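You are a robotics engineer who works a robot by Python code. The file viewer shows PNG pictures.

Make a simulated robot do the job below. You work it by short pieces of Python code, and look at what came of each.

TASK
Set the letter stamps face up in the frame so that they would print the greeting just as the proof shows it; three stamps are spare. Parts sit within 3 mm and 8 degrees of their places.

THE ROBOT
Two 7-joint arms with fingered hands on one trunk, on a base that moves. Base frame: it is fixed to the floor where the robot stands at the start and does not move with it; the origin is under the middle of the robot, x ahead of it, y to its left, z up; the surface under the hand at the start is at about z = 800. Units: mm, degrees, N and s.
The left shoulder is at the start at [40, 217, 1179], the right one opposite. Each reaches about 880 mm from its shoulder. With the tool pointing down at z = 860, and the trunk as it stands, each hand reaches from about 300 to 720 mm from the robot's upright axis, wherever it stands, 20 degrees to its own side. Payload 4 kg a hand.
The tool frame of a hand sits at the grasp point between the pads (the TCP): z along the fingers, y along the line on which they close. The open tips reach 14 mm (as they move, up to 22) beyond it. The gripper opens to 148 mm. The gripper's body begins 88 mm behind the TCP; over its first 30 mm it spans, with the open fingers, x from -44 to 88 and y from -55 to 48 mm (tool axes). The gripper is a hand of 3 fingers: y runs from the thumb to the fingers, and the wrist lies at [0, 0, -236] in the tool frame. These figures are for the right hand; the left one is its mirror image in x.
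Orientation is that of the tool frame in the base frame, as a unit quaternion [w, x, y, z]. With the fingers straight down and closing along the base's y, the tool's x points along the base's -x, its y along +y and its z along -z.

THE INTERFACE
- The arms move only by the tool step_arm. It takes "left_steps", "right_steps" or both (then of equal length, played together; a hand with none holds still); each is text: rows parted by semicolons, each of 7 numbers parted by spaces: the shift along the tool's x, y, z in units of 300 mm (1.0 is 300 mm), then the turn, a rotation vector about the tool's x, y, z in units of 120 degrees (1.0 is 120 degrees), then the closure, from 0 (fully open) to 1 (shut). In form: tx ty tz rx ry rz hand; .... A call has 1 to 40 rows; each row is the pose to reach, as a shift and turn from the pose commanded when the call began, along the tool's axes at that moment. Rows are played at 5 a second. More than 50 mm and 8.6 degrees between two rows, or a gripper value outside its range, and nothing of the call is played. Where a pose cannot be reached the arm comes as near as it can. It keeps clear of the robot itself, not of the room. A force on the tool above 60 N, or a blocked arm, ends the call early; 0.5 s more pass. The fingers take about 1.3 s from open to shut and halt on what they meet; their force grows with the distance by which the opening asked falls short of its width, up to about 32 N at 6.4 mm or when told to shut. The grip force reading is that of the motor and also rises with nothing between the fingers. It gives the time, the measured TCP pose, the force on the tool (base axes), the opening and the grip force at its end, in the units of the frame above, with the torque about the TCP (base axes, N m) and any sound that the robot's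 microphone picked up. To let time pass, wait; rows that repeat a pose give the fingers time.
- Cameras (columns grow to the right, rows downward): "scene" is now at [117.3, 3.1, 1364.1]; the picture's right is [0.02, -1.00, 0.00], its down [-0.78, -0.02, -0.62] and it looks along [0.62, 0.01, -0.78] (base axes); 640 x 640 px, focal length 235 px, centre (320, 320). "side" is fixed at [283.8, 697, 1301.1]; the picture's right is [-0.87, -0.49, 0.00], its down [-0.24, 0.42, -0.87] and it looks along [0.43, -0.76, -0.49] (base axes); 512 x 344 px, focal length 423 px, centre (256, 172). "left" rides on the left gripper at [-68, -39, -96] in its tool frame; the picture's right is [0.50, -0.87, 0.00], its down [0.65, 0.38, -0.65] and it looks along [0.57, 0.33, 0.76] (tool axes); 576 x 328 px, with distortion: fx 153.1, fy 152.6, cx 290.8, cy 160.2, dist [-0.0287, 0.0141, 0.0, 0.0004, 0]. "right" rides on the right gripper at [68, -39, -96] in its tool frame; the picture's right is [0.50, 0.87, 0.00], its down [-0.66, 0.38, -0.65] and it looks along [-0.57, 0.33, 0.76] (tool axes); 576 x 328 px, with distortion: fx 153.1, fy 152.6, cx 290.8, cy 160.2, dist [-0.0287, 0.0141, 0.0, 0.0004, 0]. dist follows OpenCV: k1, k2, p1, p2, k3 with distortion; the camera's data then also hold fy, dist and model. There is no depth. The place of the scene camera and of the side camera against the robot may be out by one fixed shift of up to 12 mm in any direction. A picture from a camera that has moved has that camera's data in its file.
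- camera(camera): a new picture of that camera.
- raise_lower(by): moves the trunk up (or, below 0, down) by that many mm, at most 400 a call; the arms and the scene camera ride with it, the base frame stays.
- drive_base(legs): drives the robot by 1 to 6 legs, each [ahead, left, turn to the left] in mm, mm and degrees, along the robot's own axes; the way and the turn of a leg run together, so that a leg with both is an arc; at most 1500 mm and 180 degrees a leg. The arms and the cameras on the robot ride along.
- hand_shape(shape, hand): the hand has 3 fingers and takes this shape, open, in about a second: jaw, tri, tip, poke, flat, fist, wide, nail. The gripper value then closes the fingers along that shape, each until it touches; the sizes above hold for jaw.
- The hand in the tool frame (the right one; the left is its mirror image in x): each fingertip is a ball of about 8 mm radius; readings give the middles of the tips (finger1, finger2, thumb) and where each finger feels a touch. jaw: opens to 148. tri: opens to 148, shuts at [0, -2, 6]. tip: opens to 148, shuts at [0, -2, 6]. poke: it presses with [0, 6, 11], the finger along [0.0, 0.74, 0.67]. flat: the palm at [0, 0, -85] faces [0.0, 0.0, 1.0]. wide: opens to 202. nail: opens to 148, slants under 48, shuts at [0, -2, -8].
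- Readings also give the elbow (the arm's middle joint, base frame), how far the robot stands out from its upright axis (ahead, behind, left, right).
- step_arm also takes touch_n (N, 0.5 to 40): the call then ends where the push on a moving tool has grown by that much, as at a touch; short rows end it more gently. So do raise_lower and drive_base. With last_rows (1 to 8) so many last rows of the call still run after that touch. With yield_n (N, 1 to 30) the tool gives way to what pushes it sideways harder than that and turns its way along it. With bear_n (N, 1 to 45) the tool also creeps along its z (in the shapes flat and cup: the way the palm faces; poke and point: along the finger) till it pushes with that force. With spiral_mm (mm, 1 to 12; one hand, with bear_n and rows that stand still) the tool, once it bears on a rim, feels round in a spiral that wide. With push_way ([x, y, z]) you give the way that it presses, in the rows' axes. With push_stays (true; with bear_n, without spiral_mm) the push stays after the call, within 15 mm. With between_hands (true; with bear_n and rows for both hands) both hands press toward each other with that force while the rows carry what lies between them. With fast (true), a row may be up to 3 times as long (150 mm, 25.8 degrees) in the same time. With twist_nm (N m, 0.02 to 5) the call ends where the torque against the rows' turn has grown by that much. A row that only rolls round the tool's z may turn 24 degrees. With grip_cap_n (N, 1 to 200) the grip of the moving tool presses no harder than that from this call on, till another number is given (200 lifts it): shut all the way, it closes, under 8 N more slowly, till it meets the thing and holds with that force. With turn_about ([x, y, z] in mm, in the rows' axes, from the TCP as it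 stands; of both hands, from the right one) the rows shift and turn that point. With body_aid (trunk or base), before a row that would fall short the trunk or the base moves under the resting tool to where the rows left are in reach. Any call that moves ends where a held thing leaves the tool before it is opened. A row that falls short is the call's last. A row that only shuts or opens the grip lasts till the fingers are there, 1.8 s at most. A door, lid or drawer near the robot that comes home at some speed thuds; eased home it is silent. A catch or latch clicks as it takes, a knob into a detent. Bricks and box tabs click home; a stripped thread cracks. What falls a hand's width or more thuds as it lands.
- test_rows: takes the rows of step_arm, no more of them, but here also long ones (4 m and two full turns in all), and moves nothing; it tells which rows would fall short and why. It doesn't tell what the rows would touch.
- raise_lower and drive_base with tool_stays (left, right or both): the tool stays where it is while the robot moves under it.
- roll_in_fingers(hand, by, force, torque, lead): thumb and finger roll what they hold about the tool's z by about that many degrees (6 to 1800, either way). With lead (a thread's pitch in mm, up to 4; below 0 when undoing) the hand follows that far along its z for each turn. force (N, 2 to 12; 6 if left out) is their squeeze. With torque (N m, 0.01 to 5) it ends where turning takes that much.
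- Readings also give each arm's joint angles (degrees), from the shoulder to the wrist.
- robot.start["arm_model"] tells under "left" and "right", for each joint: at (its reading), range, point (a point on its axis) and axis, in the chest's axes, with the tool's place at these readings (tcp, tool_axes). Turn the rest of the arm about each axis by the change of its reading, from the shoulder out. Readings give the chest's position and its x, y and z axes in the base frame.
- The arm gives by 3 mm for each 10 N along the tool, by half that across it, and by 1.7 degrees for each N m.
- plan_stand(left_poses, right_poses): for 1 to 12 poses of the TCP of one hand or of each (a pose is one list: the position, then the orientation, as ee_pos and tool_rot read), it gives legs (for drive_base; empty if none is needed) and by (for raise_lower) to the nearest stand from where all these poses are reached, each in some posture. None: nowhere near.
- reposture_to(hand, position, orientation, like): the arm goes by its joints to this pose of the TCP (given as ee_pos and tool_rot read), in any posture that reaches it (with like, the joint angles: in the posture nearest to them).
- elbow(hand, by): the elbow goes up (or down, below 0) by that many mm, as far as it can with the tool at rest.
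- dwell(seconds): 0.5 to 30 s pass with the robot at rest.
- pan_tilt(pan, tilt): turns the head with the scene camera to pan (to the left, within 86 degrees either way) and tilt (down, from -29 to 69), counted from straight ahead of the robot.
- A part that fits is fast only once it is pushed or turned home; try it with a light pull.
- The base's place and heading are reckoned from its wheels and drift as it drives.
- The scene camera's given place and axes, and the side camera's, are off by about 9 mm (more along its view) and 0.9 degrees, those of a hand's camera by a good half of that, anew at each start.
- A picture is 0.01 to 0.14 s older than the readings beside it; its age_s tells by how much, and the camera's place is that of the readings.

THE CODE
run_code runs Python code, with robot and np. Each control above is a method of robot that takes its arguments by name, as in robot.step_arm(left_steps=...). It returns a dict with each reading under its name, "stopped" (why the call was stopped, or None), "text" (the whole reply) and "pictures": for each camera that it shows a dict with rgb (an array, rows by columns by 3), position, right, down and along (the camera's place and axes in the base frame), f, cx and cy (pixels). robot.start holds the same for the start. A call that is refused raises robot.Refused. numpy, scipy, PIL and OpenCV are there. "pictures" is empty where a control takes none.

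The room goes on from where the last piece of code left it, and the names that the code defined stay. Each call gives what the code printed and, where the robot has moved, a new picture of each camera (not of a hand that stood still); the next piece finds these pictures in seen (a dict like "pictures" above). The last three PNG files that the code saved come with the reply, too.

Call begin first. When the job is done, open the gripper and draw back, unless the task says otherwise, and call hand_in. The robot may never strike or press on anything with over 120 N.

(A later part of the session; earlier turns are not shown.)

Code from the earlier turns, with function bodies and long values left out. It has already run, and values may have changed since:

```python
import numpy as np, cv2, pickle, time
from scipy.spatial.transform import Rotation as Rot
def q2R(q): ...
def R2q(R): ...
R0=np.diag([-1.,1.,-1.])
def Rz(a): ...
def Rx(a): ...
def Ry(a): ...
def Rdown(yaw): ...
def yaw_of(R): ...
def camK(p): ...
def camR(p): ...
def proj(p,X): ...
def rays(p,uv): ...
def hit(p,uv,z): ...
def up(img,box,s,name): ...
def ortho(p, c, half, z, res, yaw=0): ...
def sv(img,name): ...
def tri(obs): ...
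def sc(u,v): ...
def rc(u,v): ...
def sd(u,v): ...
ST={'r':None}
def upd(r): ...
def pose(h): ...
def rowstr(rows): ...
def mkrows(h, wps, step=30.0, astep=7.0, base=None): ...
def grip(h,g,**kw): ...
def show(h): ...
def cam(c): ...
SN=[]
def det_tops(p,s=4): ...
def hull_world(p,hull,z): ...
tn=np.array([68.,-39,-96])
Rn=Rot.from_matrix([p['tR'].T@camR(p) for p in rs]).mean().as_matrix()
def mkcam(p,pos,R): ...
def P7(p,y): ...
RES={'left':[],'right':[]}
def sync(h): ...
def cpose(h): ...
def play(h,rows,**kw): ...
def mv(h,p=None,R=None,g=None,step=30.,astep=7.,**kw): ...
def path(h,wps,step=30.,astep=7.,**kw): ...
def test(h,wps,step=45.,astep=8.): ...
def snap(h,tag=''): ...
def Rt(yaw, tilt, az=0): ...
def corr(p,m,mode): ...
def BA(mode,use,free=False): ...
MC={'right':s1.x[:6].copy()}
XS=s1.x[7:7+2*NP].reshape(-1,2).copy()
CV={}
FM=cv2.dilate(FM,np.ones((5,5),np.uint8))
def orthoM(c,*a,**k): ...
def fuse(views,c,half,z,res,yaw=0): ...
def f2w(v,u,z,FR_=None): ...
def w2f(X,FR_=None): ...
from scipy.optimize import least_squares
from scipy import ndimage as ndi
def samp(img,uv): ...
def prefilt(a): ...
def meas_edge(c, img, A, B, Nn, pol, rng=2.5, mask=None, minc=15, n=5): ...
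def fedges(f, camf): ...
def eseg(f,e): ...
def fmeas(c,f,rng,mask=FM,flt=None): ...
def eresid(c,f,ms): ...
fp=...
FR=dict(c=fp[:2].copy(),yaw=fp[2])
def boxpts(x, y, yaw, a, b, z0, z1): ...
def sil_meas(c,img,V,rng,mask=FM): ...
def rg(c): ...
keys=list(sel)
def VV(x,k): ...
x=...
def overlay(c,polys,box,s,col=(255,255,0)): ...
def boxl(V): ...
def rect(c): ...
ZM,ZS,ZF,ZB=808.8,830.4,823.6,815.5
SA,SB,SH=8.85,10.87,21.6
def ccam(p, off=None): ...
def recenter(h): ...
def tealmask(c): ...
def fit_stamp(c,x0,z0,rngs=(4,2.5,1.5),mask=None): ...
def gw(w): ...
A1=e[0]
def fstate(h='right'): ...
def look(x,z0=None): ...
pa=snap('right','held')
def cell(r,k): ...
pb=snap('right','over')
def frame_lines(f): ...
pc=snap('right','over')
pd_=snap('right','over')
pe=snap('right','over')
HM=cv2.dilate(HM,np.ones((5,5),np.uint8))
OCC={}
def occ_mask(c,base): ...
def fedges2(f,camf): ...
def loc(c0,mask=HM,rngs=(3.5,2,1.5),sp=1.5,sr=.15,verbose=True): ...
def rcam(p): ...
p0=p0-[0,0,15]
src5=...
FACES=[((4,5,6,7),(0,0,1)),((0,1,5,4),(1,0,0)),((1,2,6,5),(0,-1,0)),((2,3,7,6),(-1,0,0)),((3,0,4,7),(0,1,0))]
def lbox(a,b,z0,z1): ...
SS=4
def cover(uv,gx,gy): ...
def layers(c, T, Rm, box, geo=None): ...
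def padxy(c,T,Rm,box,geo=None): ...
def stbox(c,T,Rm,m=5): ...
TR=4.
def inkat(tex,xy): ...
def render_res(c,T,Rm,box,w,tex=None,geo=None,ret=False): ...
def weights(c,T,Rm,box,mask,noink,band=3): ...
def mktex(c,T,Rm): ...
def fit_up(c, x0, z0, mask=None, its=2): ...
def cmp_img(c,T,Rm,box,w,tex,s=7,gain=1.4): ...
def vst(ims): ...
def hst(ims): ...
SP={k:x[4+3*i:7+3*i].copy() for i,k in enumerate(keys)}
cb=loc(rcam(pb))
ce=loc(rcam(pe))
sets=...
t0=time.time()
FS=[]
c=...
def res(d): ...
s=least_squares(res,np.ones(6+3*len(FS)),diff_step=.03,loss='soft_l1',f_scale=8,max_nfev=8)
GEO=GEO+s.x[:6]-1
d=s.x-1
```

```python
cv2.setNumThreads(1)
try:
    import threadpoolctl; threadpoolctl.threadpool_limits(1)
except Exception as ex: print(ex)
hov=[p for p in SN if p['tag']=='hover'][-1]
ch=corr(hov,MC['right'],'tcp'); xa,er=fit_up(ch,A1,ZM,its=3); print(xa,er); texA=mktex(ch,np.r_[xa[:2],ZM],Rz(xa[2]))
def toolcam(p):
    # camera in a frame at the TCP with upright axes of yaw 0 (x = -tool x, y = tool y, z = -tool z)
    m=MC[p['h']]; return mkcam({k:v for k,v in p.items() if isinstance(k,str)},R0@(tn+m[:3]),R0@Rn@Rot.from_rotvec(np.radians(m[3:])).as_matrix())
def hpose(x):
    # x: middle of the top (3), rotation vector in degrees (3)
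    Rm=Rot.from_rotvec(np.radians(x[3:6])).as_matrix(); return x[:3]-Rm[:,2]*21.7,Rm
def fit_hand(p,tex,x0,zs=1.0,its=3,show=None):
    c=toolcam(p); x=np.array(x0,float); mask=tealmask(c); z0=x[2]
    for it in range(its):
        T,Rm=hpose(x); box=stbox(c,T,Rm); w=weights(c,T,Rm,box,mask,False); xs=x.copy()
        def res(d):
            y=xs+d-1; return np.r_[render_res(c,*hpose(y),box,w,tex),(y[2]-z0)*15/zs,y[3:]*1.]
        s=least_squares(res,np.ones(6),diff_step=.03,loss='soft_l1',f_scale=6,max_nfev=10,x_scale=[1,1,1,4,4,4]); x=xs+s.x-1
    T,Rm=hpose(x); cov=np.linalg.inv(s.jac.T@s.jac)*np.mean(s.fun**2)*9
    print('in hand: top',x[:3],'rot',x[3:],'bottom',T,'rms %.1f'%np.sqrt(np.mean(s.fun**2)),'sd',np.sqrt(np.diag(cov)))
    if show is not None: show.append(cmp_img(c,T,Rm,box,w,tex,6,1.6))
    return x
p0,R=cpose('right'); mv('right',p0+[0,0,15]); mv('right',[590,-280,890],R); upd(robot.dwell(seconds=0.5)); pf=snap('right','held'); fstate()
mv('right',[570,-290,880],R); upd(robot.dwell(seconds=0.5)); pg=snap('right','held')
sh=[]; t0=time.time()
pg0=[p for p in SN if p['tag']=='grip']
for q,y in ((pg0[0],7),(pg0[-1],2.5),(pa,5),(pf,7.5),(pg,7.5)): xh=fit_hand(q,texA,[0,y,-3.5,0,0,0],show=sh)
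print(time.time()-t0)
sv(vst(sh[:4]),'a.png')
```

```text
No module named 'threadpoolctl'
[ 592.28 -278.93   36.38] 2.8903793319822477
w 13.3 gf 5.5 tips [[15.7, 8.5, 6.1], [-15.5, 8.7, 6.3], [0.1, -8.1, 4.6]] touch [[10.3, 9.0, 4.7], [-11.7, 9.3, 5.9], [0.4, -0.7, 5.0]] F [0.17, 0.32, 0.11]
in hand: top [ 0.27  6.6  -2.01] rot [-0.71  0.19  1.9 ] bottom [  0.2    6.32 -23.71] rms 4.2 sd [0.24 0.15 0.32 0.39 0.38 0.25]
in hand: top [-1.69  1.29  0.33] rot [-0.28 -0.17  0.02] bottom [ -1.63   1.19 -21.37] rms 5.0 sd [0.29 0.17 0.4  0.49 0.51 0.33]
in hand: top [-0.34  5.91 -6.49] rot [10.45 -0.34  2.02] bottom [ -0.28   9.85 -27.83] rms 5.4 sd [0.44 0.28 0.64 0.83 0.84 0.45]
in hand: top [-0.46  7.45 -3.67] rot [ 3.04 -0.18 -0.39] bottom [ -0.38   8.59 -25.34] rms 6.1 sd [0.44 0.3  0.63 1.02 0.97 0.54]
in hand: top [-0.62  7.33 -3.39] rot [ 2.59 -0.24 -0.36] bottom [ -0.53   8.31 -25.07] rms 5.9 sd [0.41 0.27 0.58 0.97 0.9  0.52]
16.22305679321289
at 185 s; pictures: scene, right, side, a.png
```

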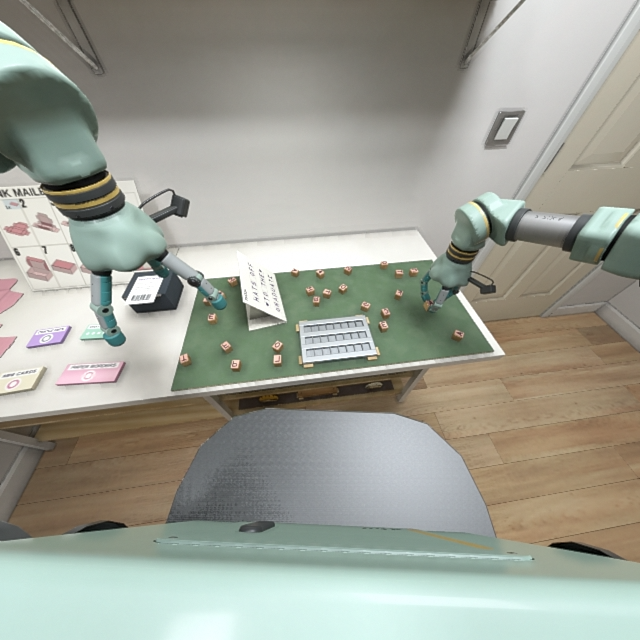

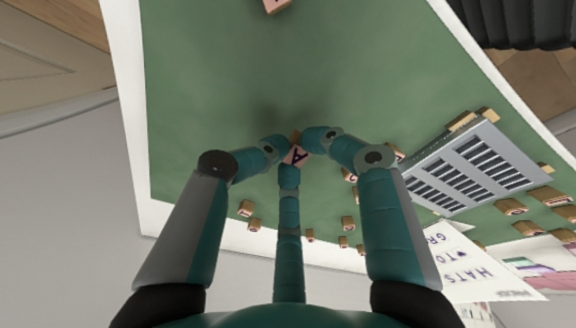

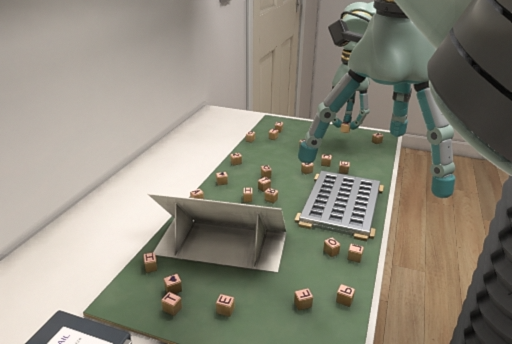

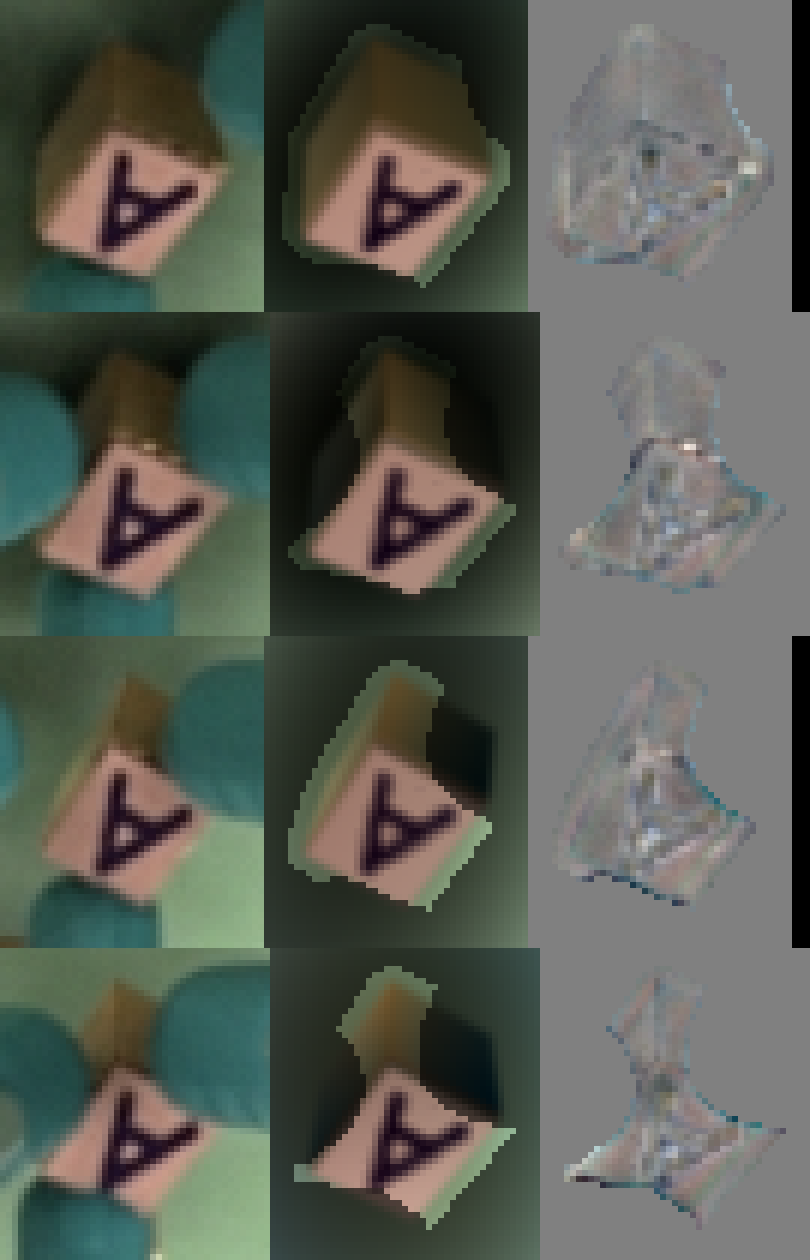

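```python
H_='right'
def tool_for(xh,xy,zb,yaw=None,Rs=None):
    T,Rm=hpose(xh); Rs=Rz(FR['yaw'] if yaw is None else yaw) if Rs is None else Rs; Ru=Rs@Rm.T
    return np.r_[xy,zb]-Ru@T,Ru@R0
def stamp_world(c,xh):
    T,Rm=hpose(xh); Ru=c['vR']@R0.T; return c['vp']+Ru@T,Ru@Rm
def measure(xh,r,k,yaw=None,v=True):
    upd(robot.dwell(seconds=0.5)); p=snap('right','ins'); c=loc(rcam(p),verbose=False); T,Rs=stamp_world(c,xh)
    e=w2f(T)-[r*fp[7],(k-3.5)*fp[6],ZF]; er=np.degrees(Rot.from_matrix(Rz(FR['yaw'] if yaw is None else yaw).T@Rs).as_rotvec())
    F=np.array(ST['r']['right_mean force'])
    if v: print('n',c['n'],'err v,u,z',e,'rot',er,'F',F,'cmdz %.1f'%cpose('right')[0][2])
    return e,er,F,c
def approach(xh,r,k,h=2.,tol=.3,n=4,cor=None):
    cor=np.zeros(3) if cor is None else cor; rc=np.zeros(3)
    for i in range(n):
        P_,R=tool_for(xh,cell(r,k),ZF+h,Rs=Rz(FR['yaw'])@Rot.from_rotvec(np.radians(rc)).as_matrix()); P_=P_+cor
        path('right',[(P_+[0,0,8],R,None,10),(P_+[0,0,8],R,None),(P_,R,None,2)])
        e,er,F,c=measure(xh,r,k); e=e-[0,0,h]
        if np.abs(e[:2]).max()<tol: break
        if i<n-1: cor=cor-Rz(FR['yaw'])@e*(1 if i==0 else .8); rc=rc-er
    return e,cor
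P_,R=tool_for(xh,cell(1,1),ZF+30); mv('right',P_,R)
e,cor=approach(xh,1,1)
P1,R1=cpose('right'); cs=[]
for dz in range(1,8):
    mv('right',P1-[0,0,dz+e[2]]); e_,er,F,c=measure(xh,1,1); cs.append(c)
    if F[2]>3: break
fstate()
sv(hst([overlay(q,[],(255,110,325,180),6) for q in (cs[0],cs[len(cs)//2],cs[-1])])*1.6,'a.png')
```

```text
n 32 err v,u,z [-0.88 -1.02  1.18] rot [ 0.28  0.27 -0.24] F [-0.1  -0.06 -0.25] cmdz 851.0
n 36 err v,u,z [2.14 0.84 2.3 ] rot [-0.35 -0.07  0.3 ] F [ 0.11 -0.19  0.14] cmdz 851.9
n 32 err v,u,z [-0.7  -0.13  0.88] rot [ 0.16 -0.04 -0.26] F [ 0.15 -0.05 -0.14] cmdz 851.6
n 32 err v,u,z [-0.6   0.19  2.21] rot [ 0.08 -0.    0.29] F [-0.02 -0.24 -0.02] cmdz 852.5
n 33 err v,u,z [-0.48  0.01  0.87] rot [ 0.07 -0.01  0.27] F [-0.12  0.25 -0.25] cmdz 851.3
n 33 err v,u,z [-0.33 -0.15  0.59] rot [ 0.06 -0.04  0.24] F [-0.03  0.03 -0.29] cmdz 850.3
n 32 err v,u,z [-0.06  0.11 -0.69] rot [0.05 0.02 0.28] F [-0.23 -0.1  -0.4 ] cmdz 849.3
n 37 err v,u,z [-0.37  0.03 -0.78] rot [-0.02 -0.04  0.34] F [ 0.04 -0.11 -0.2 ] cmdz 848.3
n 36 err v,u,z [-0.23  0.   -2.31] rot [ 0.01 -0.01  0.36] F [-0.07 -0.08 -0.25] cmdz 847.3
n 37 err v,u,z [-0.09 -0.1  -3.56] rot [ 0.   -0.08  0.34] F [0.28 0.12 0.43] cmdz 846.3
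n 39 err v,u,z [ 0.03 -0.25 -4.95] rot [-0.    0.03  0.33] F [-0.49 -0.05  0.29] cmdz 845.3
w 13.4 gf 6.3 tips [[16.3, 8.9, 4.7], [-15.5, 8.7, 6.3], [0.1, -8.1, 4.6]] touch [[10.9, 9.7, 5.4], [-11.3, 9.4, 5.9], [-0.2, -1.0, 5.1]] F [-0.49, -0.05, 0.29]
at 204 s; pictures: scene, right, side, a.png
```

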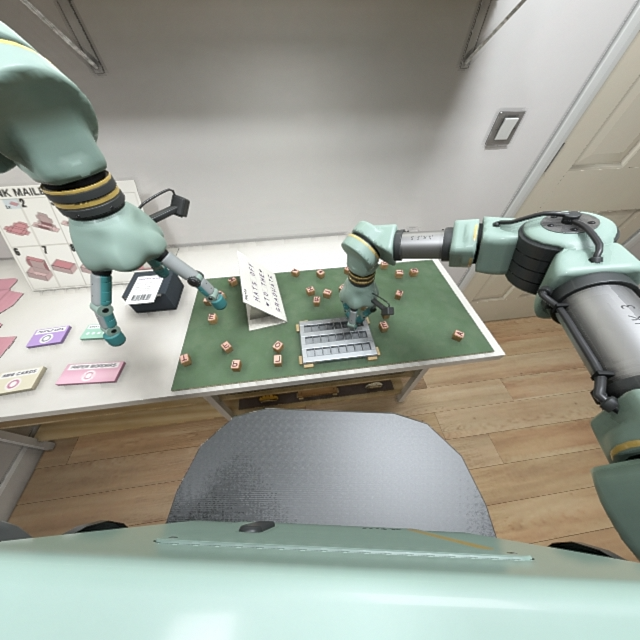

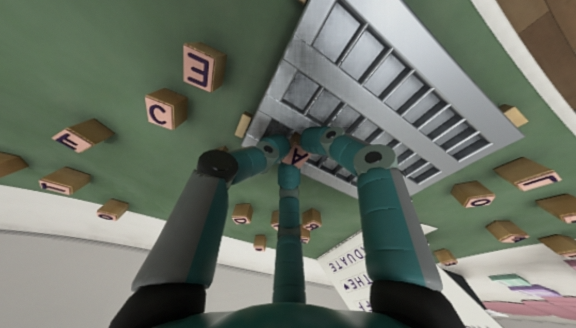

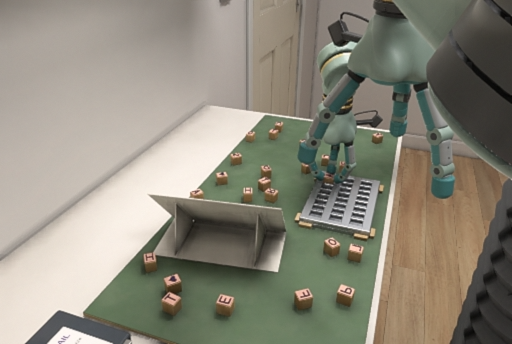

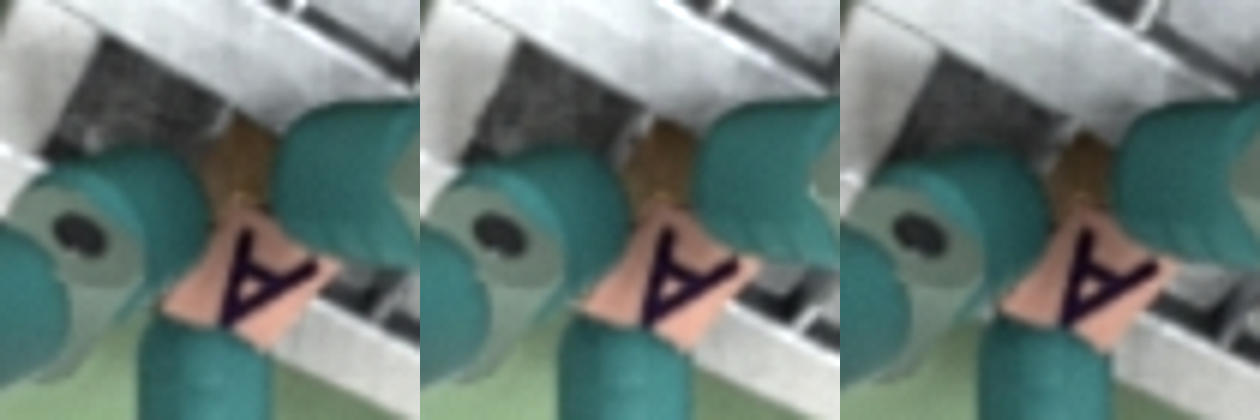

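```python
P1,R1=cpose('right'); Rf=Rz(FR['yaw'])
for ax,nm in ((np.array([1.,0,0]),'v'),(np.array([0,1.,0]),'u')):
    for sg in (1,-1):
        for d in (0.7,1.3,1.9,2.5,3.1):
            mv('right',P1+Rf@ax*sg*d); e,er,F,c=measure(xh,1,1,v=False); print(nm,sg*d,e,Rf.T@F)
            if abs((Rf.T@F)@ax)>1.2: break
        mv('right',P1)
fstate()
```

```text
v 0.7 [ 0.69 -0.41 -4.42] [-2.09  0.21 -0.29]
v -0.7 [-0.46 -0.26 -4.66] [-0.2   0.09 -0.09]
v -1.3 [-1.03 -0.33 -4.21] [ 1.16  0.13 -0.33]
v -1.9 [-1.64 -0.73 -4.02] [1.98 0.57 0.4 ]
u 0.7 [-0.17  0.73 -4.9 ] [-0.94  0.27  0.04]
u 1.3 [-0.15  0.76 -4.87] [-0.62  0.24 -0.35]
u 1.9 [ 0.01  1.29 -5.18] [-0.66 -0.87  0.22]
u 2.5 [ 0.16  1.74 -4.57] [-0.35 -1.58 -0.24]
u -0.7 [-0.02 -0.41 -5.21] [-0.3   0.83  0.27]
u -1.3 [-0.08 -0.58 -5.21] [-0.2   1.21  0.26]
w 13.7 gf 5.3 tips [[16.3, 8.5, 4.3], [-16.3, 8.4, 5.0], [0.1, -8.1, 4.6]] touch [[11.0, 9.4, 4.6], [-10.9, 8.6, 4.7], [0.1, -1.6, 4.2]] F [-0.3, 1.2, 0.9]
at 216 s; pictures: scene, side
```

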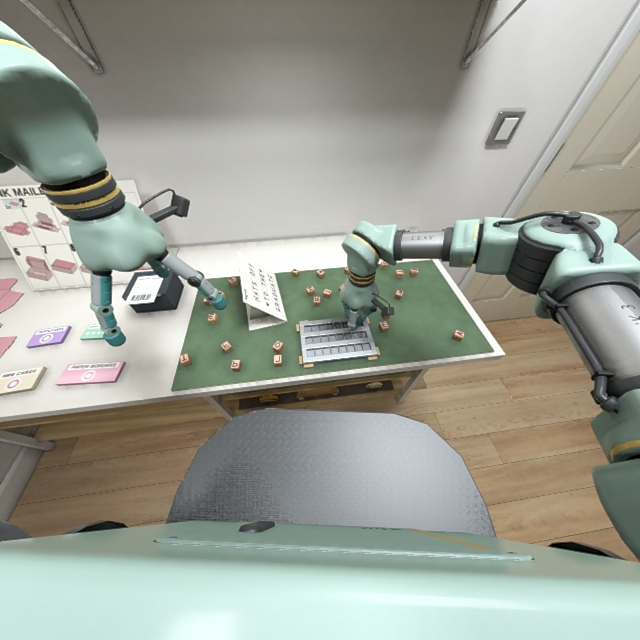

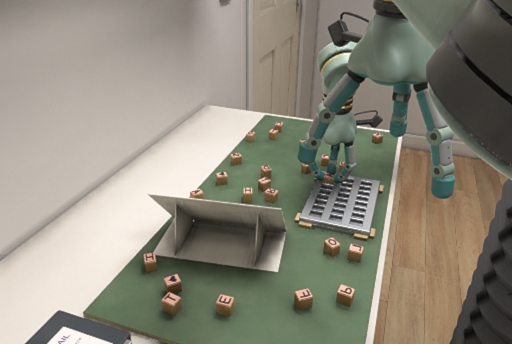

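```python
mv('right',P1+Rf@[-.3,.4,0])
grip('right',gw(27)); upd(robot.dwell(seconds=0.5)); fstate(); pr_=snap('right','rel')
mv('right',P1+[0,0,12],step=3); fstate()
mv('right',P1+[0,0,35],None,0.3,step=10); upd(robot.dwell(seconds=0.5)); OCC[(1,1)]='A'
p=snap('right','chk'); c=loc(rcam(p),mask=FM|HM)
V=boxpts(*cell(1,1),FR['yaw'],8.76,10.79,ZB,ZB+21.7)
sv(hst([overlay(pr_,[],(240,100,340,180),6),overlay(c,boxl(V),(240,90,340,170),6)])*1.4,'a.png')
```

```text
w 26.6 gf 0.0 tips [[18.6, 11.1, 6.3], [-18.8, 9.9, 5.9], [0.1, -21.0, 5.8]] touch None F [-0.03, -0.15, 0.05]
w 26.6 gf 0.0 tips [[18.6, 11.1, 6.3], [-18.8, 9.9, 5.9], [0.1, -21.0, 5.8]] touch None F [-0.4, -0.7, -0.1]
loc n 12 err 0.06 tcp-cmd [ 0.66 -0.2   0.56] [ 0.05 -0.04  0.15]
at 221 s; pictures: scene, right, side, a.png
```

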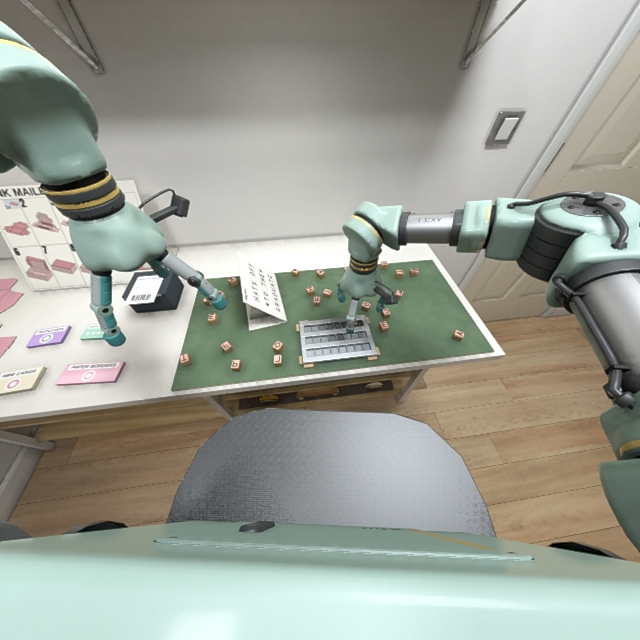

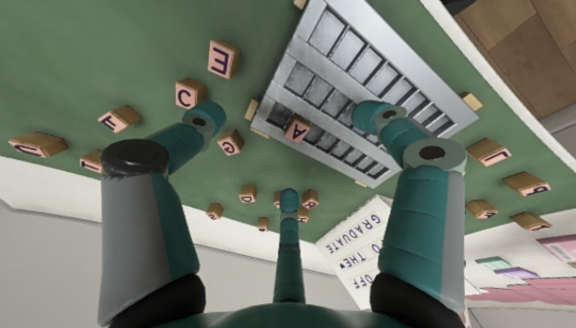

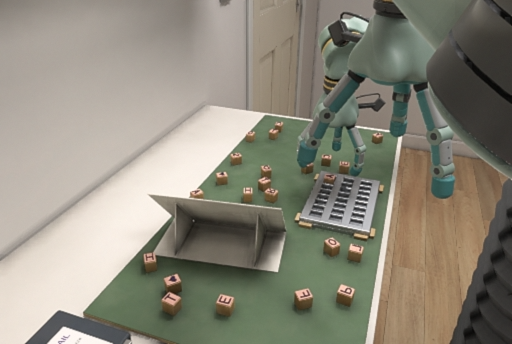

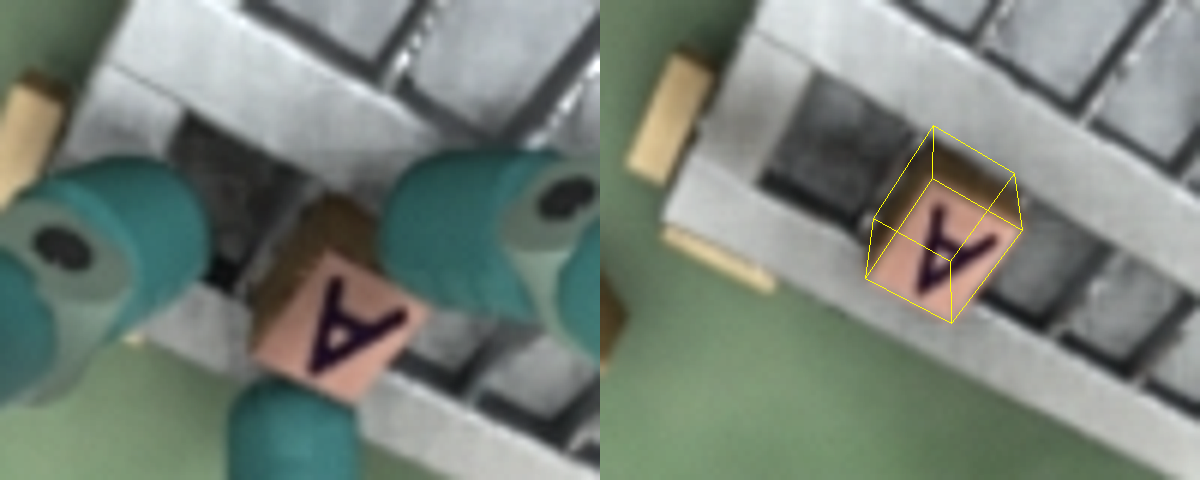

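```python
mv('right',[500,-150,960],Rdown(60),0.5)
sp=cam('scene')
for z in (1005,):
    print(hit(sp,[(168,520),(180,485),(200,450),(232,418),(265,408),(330,410),(400,417),(432,427),(462,460),(485,500),(495,535)],z))
print('edge',hit(sp,[(0,424),(172,399),(330,381),(506,357)],803))
print('legs',hit(sp,[(231,420),(397,405),(52,447)],0))
ims=[]
for pan,tilt in ((70,35),(-70,35),(0,69)):
    upd(robot.pan_tilt(pan=pan,tilt=tilt)); ims.append(cam('scene')['rgb'])
upd(robot.pan_tilt(pan=0,tilt=52))
sv(np.hstack(ims),'a.png')
```

```text
[[ 102.63  179.23 1005.  ]
 [ 136.08  178.41 1005.  ]
 [ 175.29  166.6  1005.  ]
 [ 217.69  133.85 1005.  ]
 [ 233.15   87.86 1005.  ]
 [ 232.31  -10.   1005.  ]
 [ 224.42 -112.95 1005.  ]
 [ 211.54 -156.23 1005.  ]
 [ 171.06 -184.66 1005.  ]
 [ 129.2  -197.59 1005.  ]
 [  97.73 -195.78 1005.  ]]
edge [[ 249.98  727.66  803.  ]
 [ 314.81  363.28  803.  ]
 [ 369.04  -17.51  803.  ]
 [ 448.56 -495.96  803.  ]]
legs [[ 488.08  503.5     0.  ]
 [ 590.88 -431.87    0.  ]
 [ 334.99 1397.03    0.  ]]
at 231 s; pictures: scene, right, side, a.png
```

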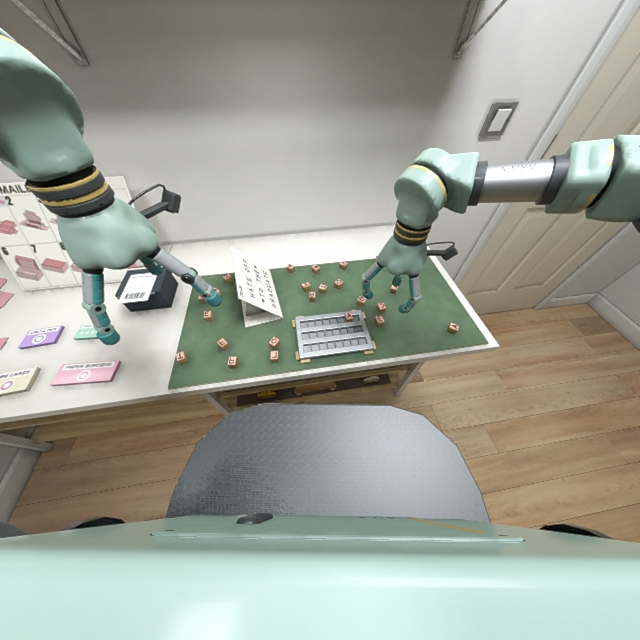

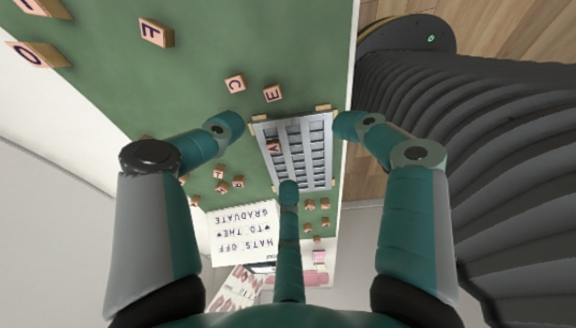

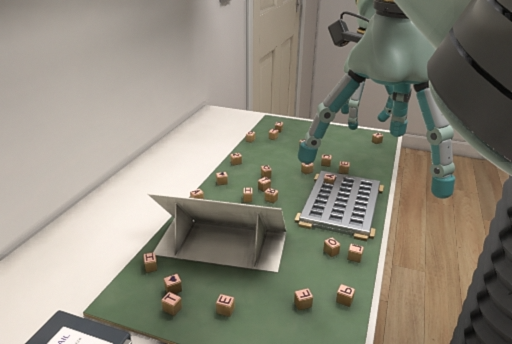

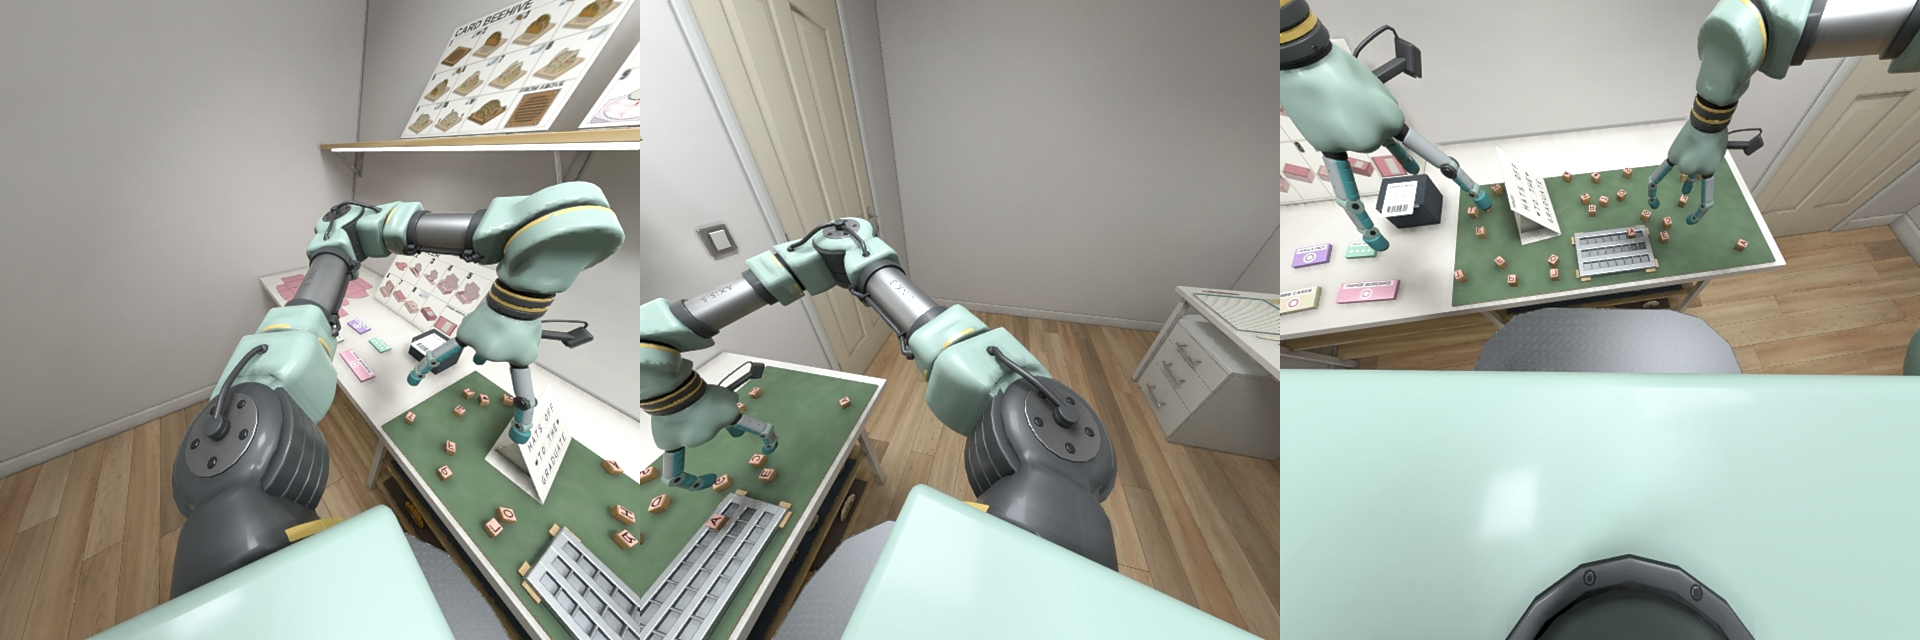

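```python
mv('right',[450,-300,1000],Rdown(120),0.0)
r=upd(robot.drive_base(legs=[[0,0,30],[71,28,0]])); print(r['text'])
sync('right'); sync('left')
for q,y in (((800,-196),90),((749,116),200),((762,-292),90),((456,-103),189),((501,-359),100),((448,131),150),((533,-90),9),((660,58),125)):
    print(q,y,test('right',[((*q,834),Rdown(y),None)])['text'].split('\n')[0][:300])
```

```text
t: 237.3
left_ee_pos: [235.8, 469.8, 1084.4]
left_tool_rot: [0.0, -0.258, 0.966, 0.0]
left_contact_force: [0.5, 0.0, 0.2]
left_ft_torque: [0.0, -0.01, -0.03]
left_gripper_width: 146.6
left_grip_force: 0.1
left_shape: tip
left_fingertips: [[-71.0, 41.1, 6.0], [69.3, 41.2, 5.9], [0.2, -82.1, 6.1]]
left_joint angles: [111.9, 57.6, -87.7, 125.9, -111.3, 123.7, -62.6]
left_elbow: [8.6, 625.6, 1264.9]
right_ee_pos: [585.1, 22.6, 1001.0]
right_tool_rot: [-0.001, 0.966, -0.26, 0.001]
right_contact_force: [-1.1, 0.1, -1.2]
right_ft_torque: [0.0, 0.01, -0.02]
right_gripper_width: 147.9
right_grip_force: 0.1
right_shape: tip
right_fingertips: [[71.5, 41.0, 5.3], [-71.4, 41.2, 5.7], [0.1, -82.8, 5.9]]
right_joint angles: [119.1, 54.5, -119.1, 111.9, -105.3, 95.4, -6.9]
right_elbow: [514.3, -248.2, 1278.7]
trunk travel left (down, up): [-350.0, 155.0]
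robot x, y, heading: [49.0, 61.2, 29.9]
stands out: [543.0, 276.0, 573.0, 576.0]
chest position: [50.8, 62.7, 1178.7]
chest axes: [[0.8671, 0.4981, -0.0027], [-0.4981, 0.8671, 0.0004], [0.0025, 0.001, 1.0]]
head pan, tilt: [0.0, 52.1]
(800, -196) 90 every row is in reach
(749, 116) 200 every row is in reach
(762, -292) 90 every row is in reach
(456, -103) 189 every row is in reach
(501, -359) 100 every row is in reach
(448, 131) 150 every row is in reach
(533, -90) 9 every row is in reach
(660, 58) 125 every row is in reach
at 237 s; pictures: scene, right, left, side
```

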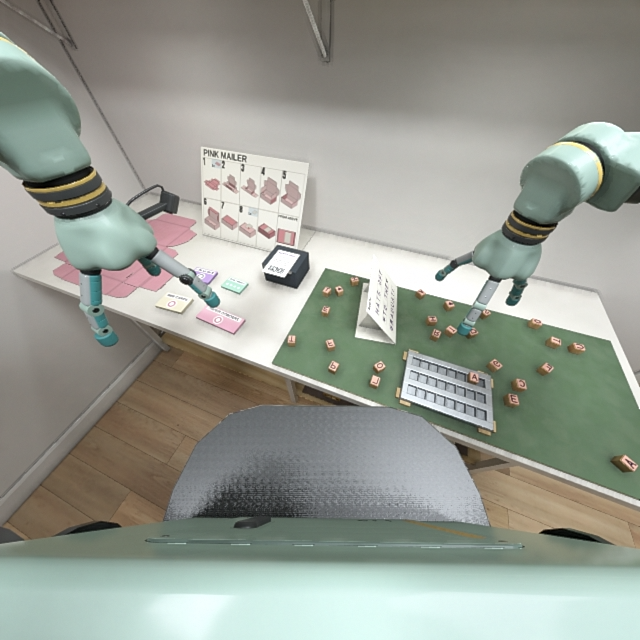

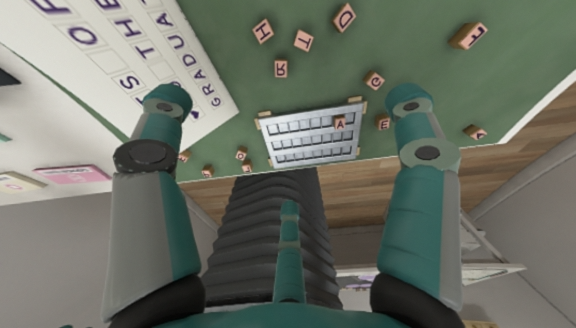

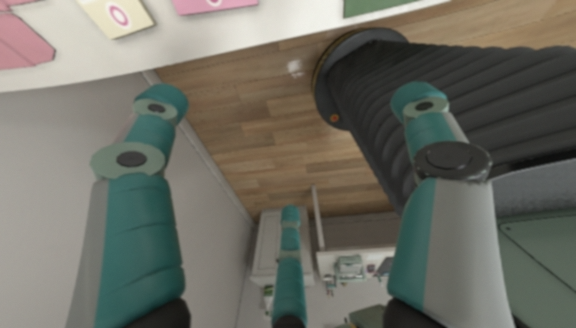

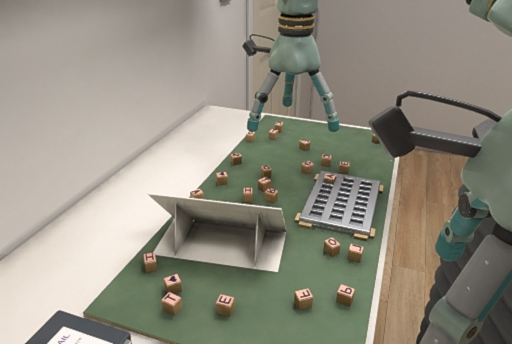

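```python
def go(p,R,g=None,**kw):
    # turn the way that the wrist joint allows
    p0,Rc=cpose('right'); y0=YAW[0]+((yaw_of(Rc)-YAW[0]+180)%360-180); y1=YLO+((yaw_of(R)-YLO)%360)
    n=int(abs(y1-y0)//120)+1; wps=[]
    for i in range(1,n): wps.append((p0+(np.array(p)-p0)*i/n,Rdown(y0+(y1-y0)*i/n),g))
    wps.append((p,R,g))
    rows=mkrows('right',wps,35,8.2,base=cpose('right'))
    if n>1:
        for w in wps: r=mv('right',*w,step=35,astep=8.2,**kw)
    else: r=mv('right',p,R,g,step=35,astep=8.2,**kw)
    YAW[0]=y1; return r
YAW=[150.]; YLO=-25
vs=[]
for pp,y in [([520,-30,915],150),([490,-40,890],189),([490,-50,890],100),([510,-40,890],40),([500,-60,890],9)]:
    go(pp,Rdown(y),0); upd(robot.dwell(seconds=0.5)); vs.append(snap('right','reg')); show('right')
def refit_frame(vs,mask=FM):
    global FR
    f0=fp.copy()
    for rng in (5,3,2,1.5):
        cs=[rcam(p) for p in vs]; MS=[]
        for c in cs:
            img=prefilt(c['rgb'][...,2]); mm=occ_mask(c,mask); ms=[]
            for e in fedges2(fp,w2f(c['position'])):
                if rng>2.5 and e[0][0]!='o': continue
                m=meas_edge(c,img,*eseg(fp,e),1,rng=rng,mask=mm)
                if m: ms.append((e,m[0],m[1]))
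            MS.append(ms)
        def mk(d): f=fp.copy(); f[:3]+=d[:3]; f[[3,10]]+=d[3]; return f
        s=least_squares(lambda d:np.concatenate([eresid(c,mk(d),ms) for c,ms in zip(cs,MS) if ms]),np.zeros(4),loss='soft_l1',f_scale=.7)
        fp[:3]+=s.x[:3]; FR=dict(c=fp[:2].copy(),yaw=fp[2]); print(fp[:3]-f0[:3],'dz',s.x[3],len(s.fun),np.median(abs(s.fun)))
    return f0
f_old=refit_frame(vs)
for p in vs: loc(rcam(p),mask=FM)
print(recenter('right'))
sv(overlay(rcam(vs[1]),frame_lines(fp),(100,0,480,220),2),'a.png')
```

```text
right t 239.2 p [520.1 -29.6 915.3] yaw 149.9 z [ 0. -0. -1.] F [0.2, 0.6, 0.7] w 147.9 gf 0.1 J [111.4, 65.1, -122.6, 130.0, -117.6, 88.5, 6.6]
right t 241.3 p [491.4 -40.1 888.1] yaw -170.9 z [ 0. -0. -1.] F [0.1, 0.6, 0.2] w 147.9 gf 0.0 J [108.2, 66.1, -125.4, 135.4, -123.2, 85.3, -25.5]
right t 244.5 p [491.4 -48.8 889.3] yaw 100.1 z [-0. -0. -1.] F [0.4, -0.9, 0.3] w 147.9 gf 0.1 J [96.9, 70.3, -111.8, 135.6, -127.1, 92.9, 57.9]
right t 247.1 p [510.7 -39.1 888.5] yaw 39.9 z [-0.01  0.   -1.  ] F [-0.5, 0.3, -0.2] w 147.9 gf 0.1 J [89.7, 69.1, -103.1, 131.2, -127.7, 95.8, 113.9]
right t 248.9 p [500.7 -59.2 889. ] yaw 9.1 z [-0.01 -0.   -1.  ] F [0.5, 0.5, -0.1] w 147.9 gf 0.1 J [85.4, 73.1, -98.3, 134.1, -129.8, 98.3, 142.6]
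[-0.43 -0.7  -0.23] dz 0.2611617623452263 92 0.28511504056571846
[-0.36 -0.77 -0.24] dz 0.14117396113882835 98 0.2766176619056578
[-0.52 -0.87 -0.16] dz 0.05176500389822853 388 0.25038747107325043
[-0.53 -0.85 -0.17] dz 0.06348028839409106 383 0.24961867248203967
loc n 88 err 0.11 tcp-cmd [0.52 0.01 0.46] [-0.01 -0.08 -0.1 ]
loc n 60 err 0.10 tcp-cmd [ 1.87  0.83 -1.42] [-0.11 -0.02 -0.03]
loc n 89 err 0.13 tcp-cmd [ 1.68  1.   -0.69] [-0.24  0.24  0.07]
loc n 71 err 0.10 tcp-cmd [ 1.08  0.86 -1.28] [-0.07  0.4  -0.2 ]
loc n 81 err 0.09 tcp-cmd [ 1.09  1.06 -0.86] [-0.1   0.39 -0.02]
[ 1.02  0.5  -0.56 -0.03  0.19 -0.03]
at 249 s; pictures: scene, right, side, a.png
```

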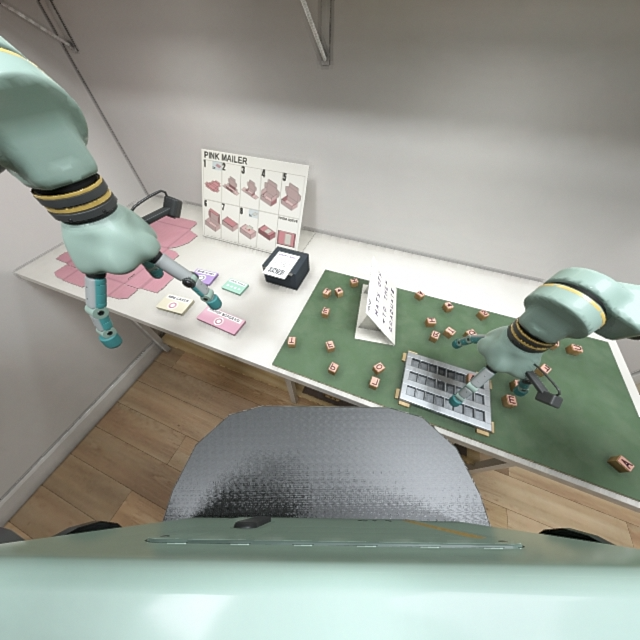

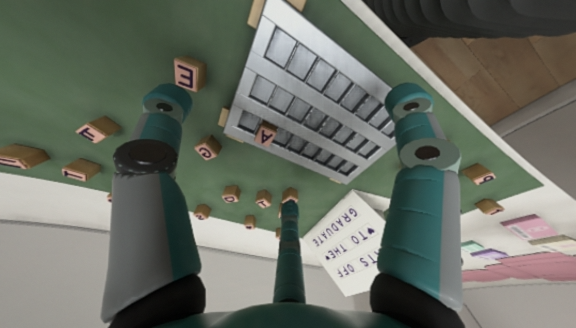

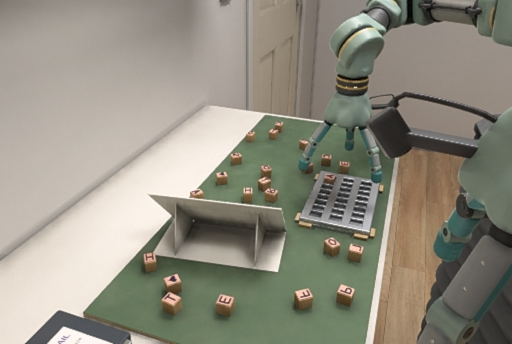

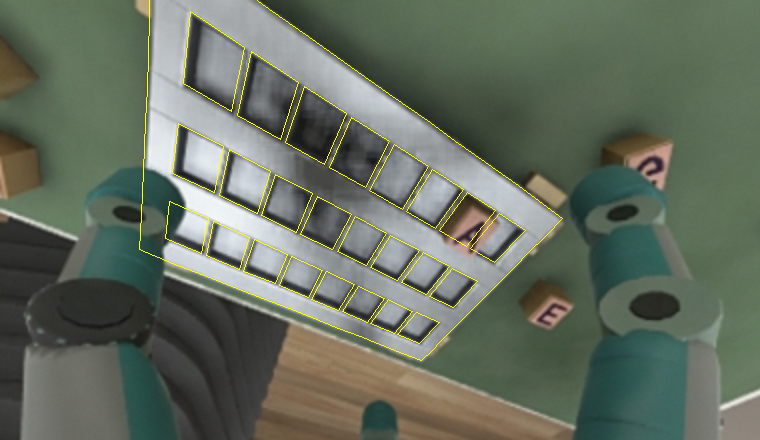

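```python
sv_=[]
for pp,y in [([520,-320,900],200),([720,-240,895],150),([720,-90,895],150),([710,40,895],170),([630,0,895],170),([460,60,900],250)]:
    go(pp,Rdown(y),0); upd(robot.dwell(seconds=0.5)); sv_.append(snap('right','survey')); show('right')
names=['O1','L','E2','T3','P','F2','A3','S','A2','h1','D','H1','R','T1','O2','T2','U','G','C','E1','F1','A1']
STP={}
tiles=[]
for l,nm in enumerate(names):
    if nm in ('E2','T3','F2','A1','P'): continue
    best=None
    for p in sv_+vs:
        c=rcam(p); uv=proj(c,[*XS[l],ZS])[0]
        if not(20<uv[0]<556 and 14<uv[1]<300) or FM[int(uv[1])-14:int(uv[1])+14,int(uv[0])-14:int(uv[0])+14].any(): continue
        d=np.linalg.norm(c['position']-[*XS[l],ZS])
        for hl in det_tops(c):
            try: cc,a,rr=hull_world(c,hl,ZS)
            except Exception: continue
            if np.linalg.norm(cc-XS[l])<6 and 250<a<400 and (best is None or d<best[0]): best=(d,c,cc,rr)
    if best is None: print(nm,'none'); continue
    d,c,cc,rr=best; yw=rr[2] if rr[1][0]>rr[1][1] else rr[2]+90
    x1,er=fit_up(c,[*cc,yw],ZM,its=1); STP[nm]=x1; print(nm,x1,'%.1f'%er,'%.0f'%d)
    t=ortho(c,x1[:2],15,ZS,6,x1[2]).copy(); cv2.putText(t,nm+' %.0f'%x1[2],(2,14),0,.5,(255,255,0),1); tiles.append(t)
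while len(tiles)%6: tiles.append(tiles[0]*0)
sv(np.vstack([np.hstack(tiles[i:i+6]) for i in range(0,len(tiles),6)]),'a.png')
```

```text
right t 255.7 p [ 521.5 -317.8  899.1] yaw -159.9 z [ 0.01  0.   -1.  ] F [-0.9, 0.1, 0.3] w 147.9 gf 0.1 J [73.0, 110.3, -87.4, 117.4, -117.4, 89.4, -99.2]
right t 258.3 p [ 722.1 -237.8  897.4] yaw 150.1 z [ 0. -0. -1.] F [-0.5, 0.1, 0.7] w 147.9 gf 0.1 J [76.9, 76.1, -81.0, 76.3, -124.6, 103.1, -62.4]
right t 260.4 p [718.4 -88.7 894.2] yaw 150.1 z [ 0. -0. -1.] F [0.3, -0.2, -0.2] w 147.9 gf 0.1 J [78.0, 62.8, -80.3, 82.9, -129.6, 106.8, -44.6]
right t 262.5 p [708.5  41.6 894.1] yaw 170.0 z [-0. -0. -1.] F [-0.7, 0.3, 0.5] w 147.9 gf 0.1 J [81.6, 47.5, -83.9, 79.1, -130.1, 107.8, -53.2]
right t 264.1 p [630.5   1.5 896.1] yaw 170.0 z [-0. -0. -1.] F [-0.6, -0.8, 0.9] w 147.9 gf 0.1 J [78.8, 58.8, -82.5, 103.4, -131.0, 108.5, -40.7]
right t 267.3 p [461.1  61.5 900.4] yaw -110.2 z [ 0.01 -0.   -1.  ] F [0.9, 0.2, -0.5] w 147.9 gf 0.0 J [84.9, 50.2, -92.9, 134.1, -131.1, 106.0, -79.3]
O1 [447.34 131.19 150.58] 5.6 161
L [406.78 125.98   6.2 ] 4.9 166
A3 [ 500.12 -357.67   62.09] 3.2 201
S [764.68 -68.71  53.78] 5.1 235
A2 [749.19 114.33  65.51] 4.8 165
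h1 [744.19  28.41  45.2 ] 3.4 164
D [671.74 -48.55 137.86] 8.8 282
H1 [660.45  57.69 119.2 ] 3.5 197
R [616.98  36.11 178.9 ] 4.3 229
T1 [649.96   2.85  68.83] 2.6 167
O2 [ 798.87 -194.93   94.64] 6.9 306
T2 [ 752.45 -239.26   88.61] 8.1 345
U [ 761.66 -294.33  101.36] 4.2 171
G [ 598.4  -113.95   60.48] 2.8 195
C [ 572.89 -170.24   15.16] 3.9 226
E1 [ 522.87 -157.77   15.54] 3.6 224
F1 [ 650.14 -222.97  154.96] 5.0 284
at 267 s; pictures: scene, right, side, a.png
```

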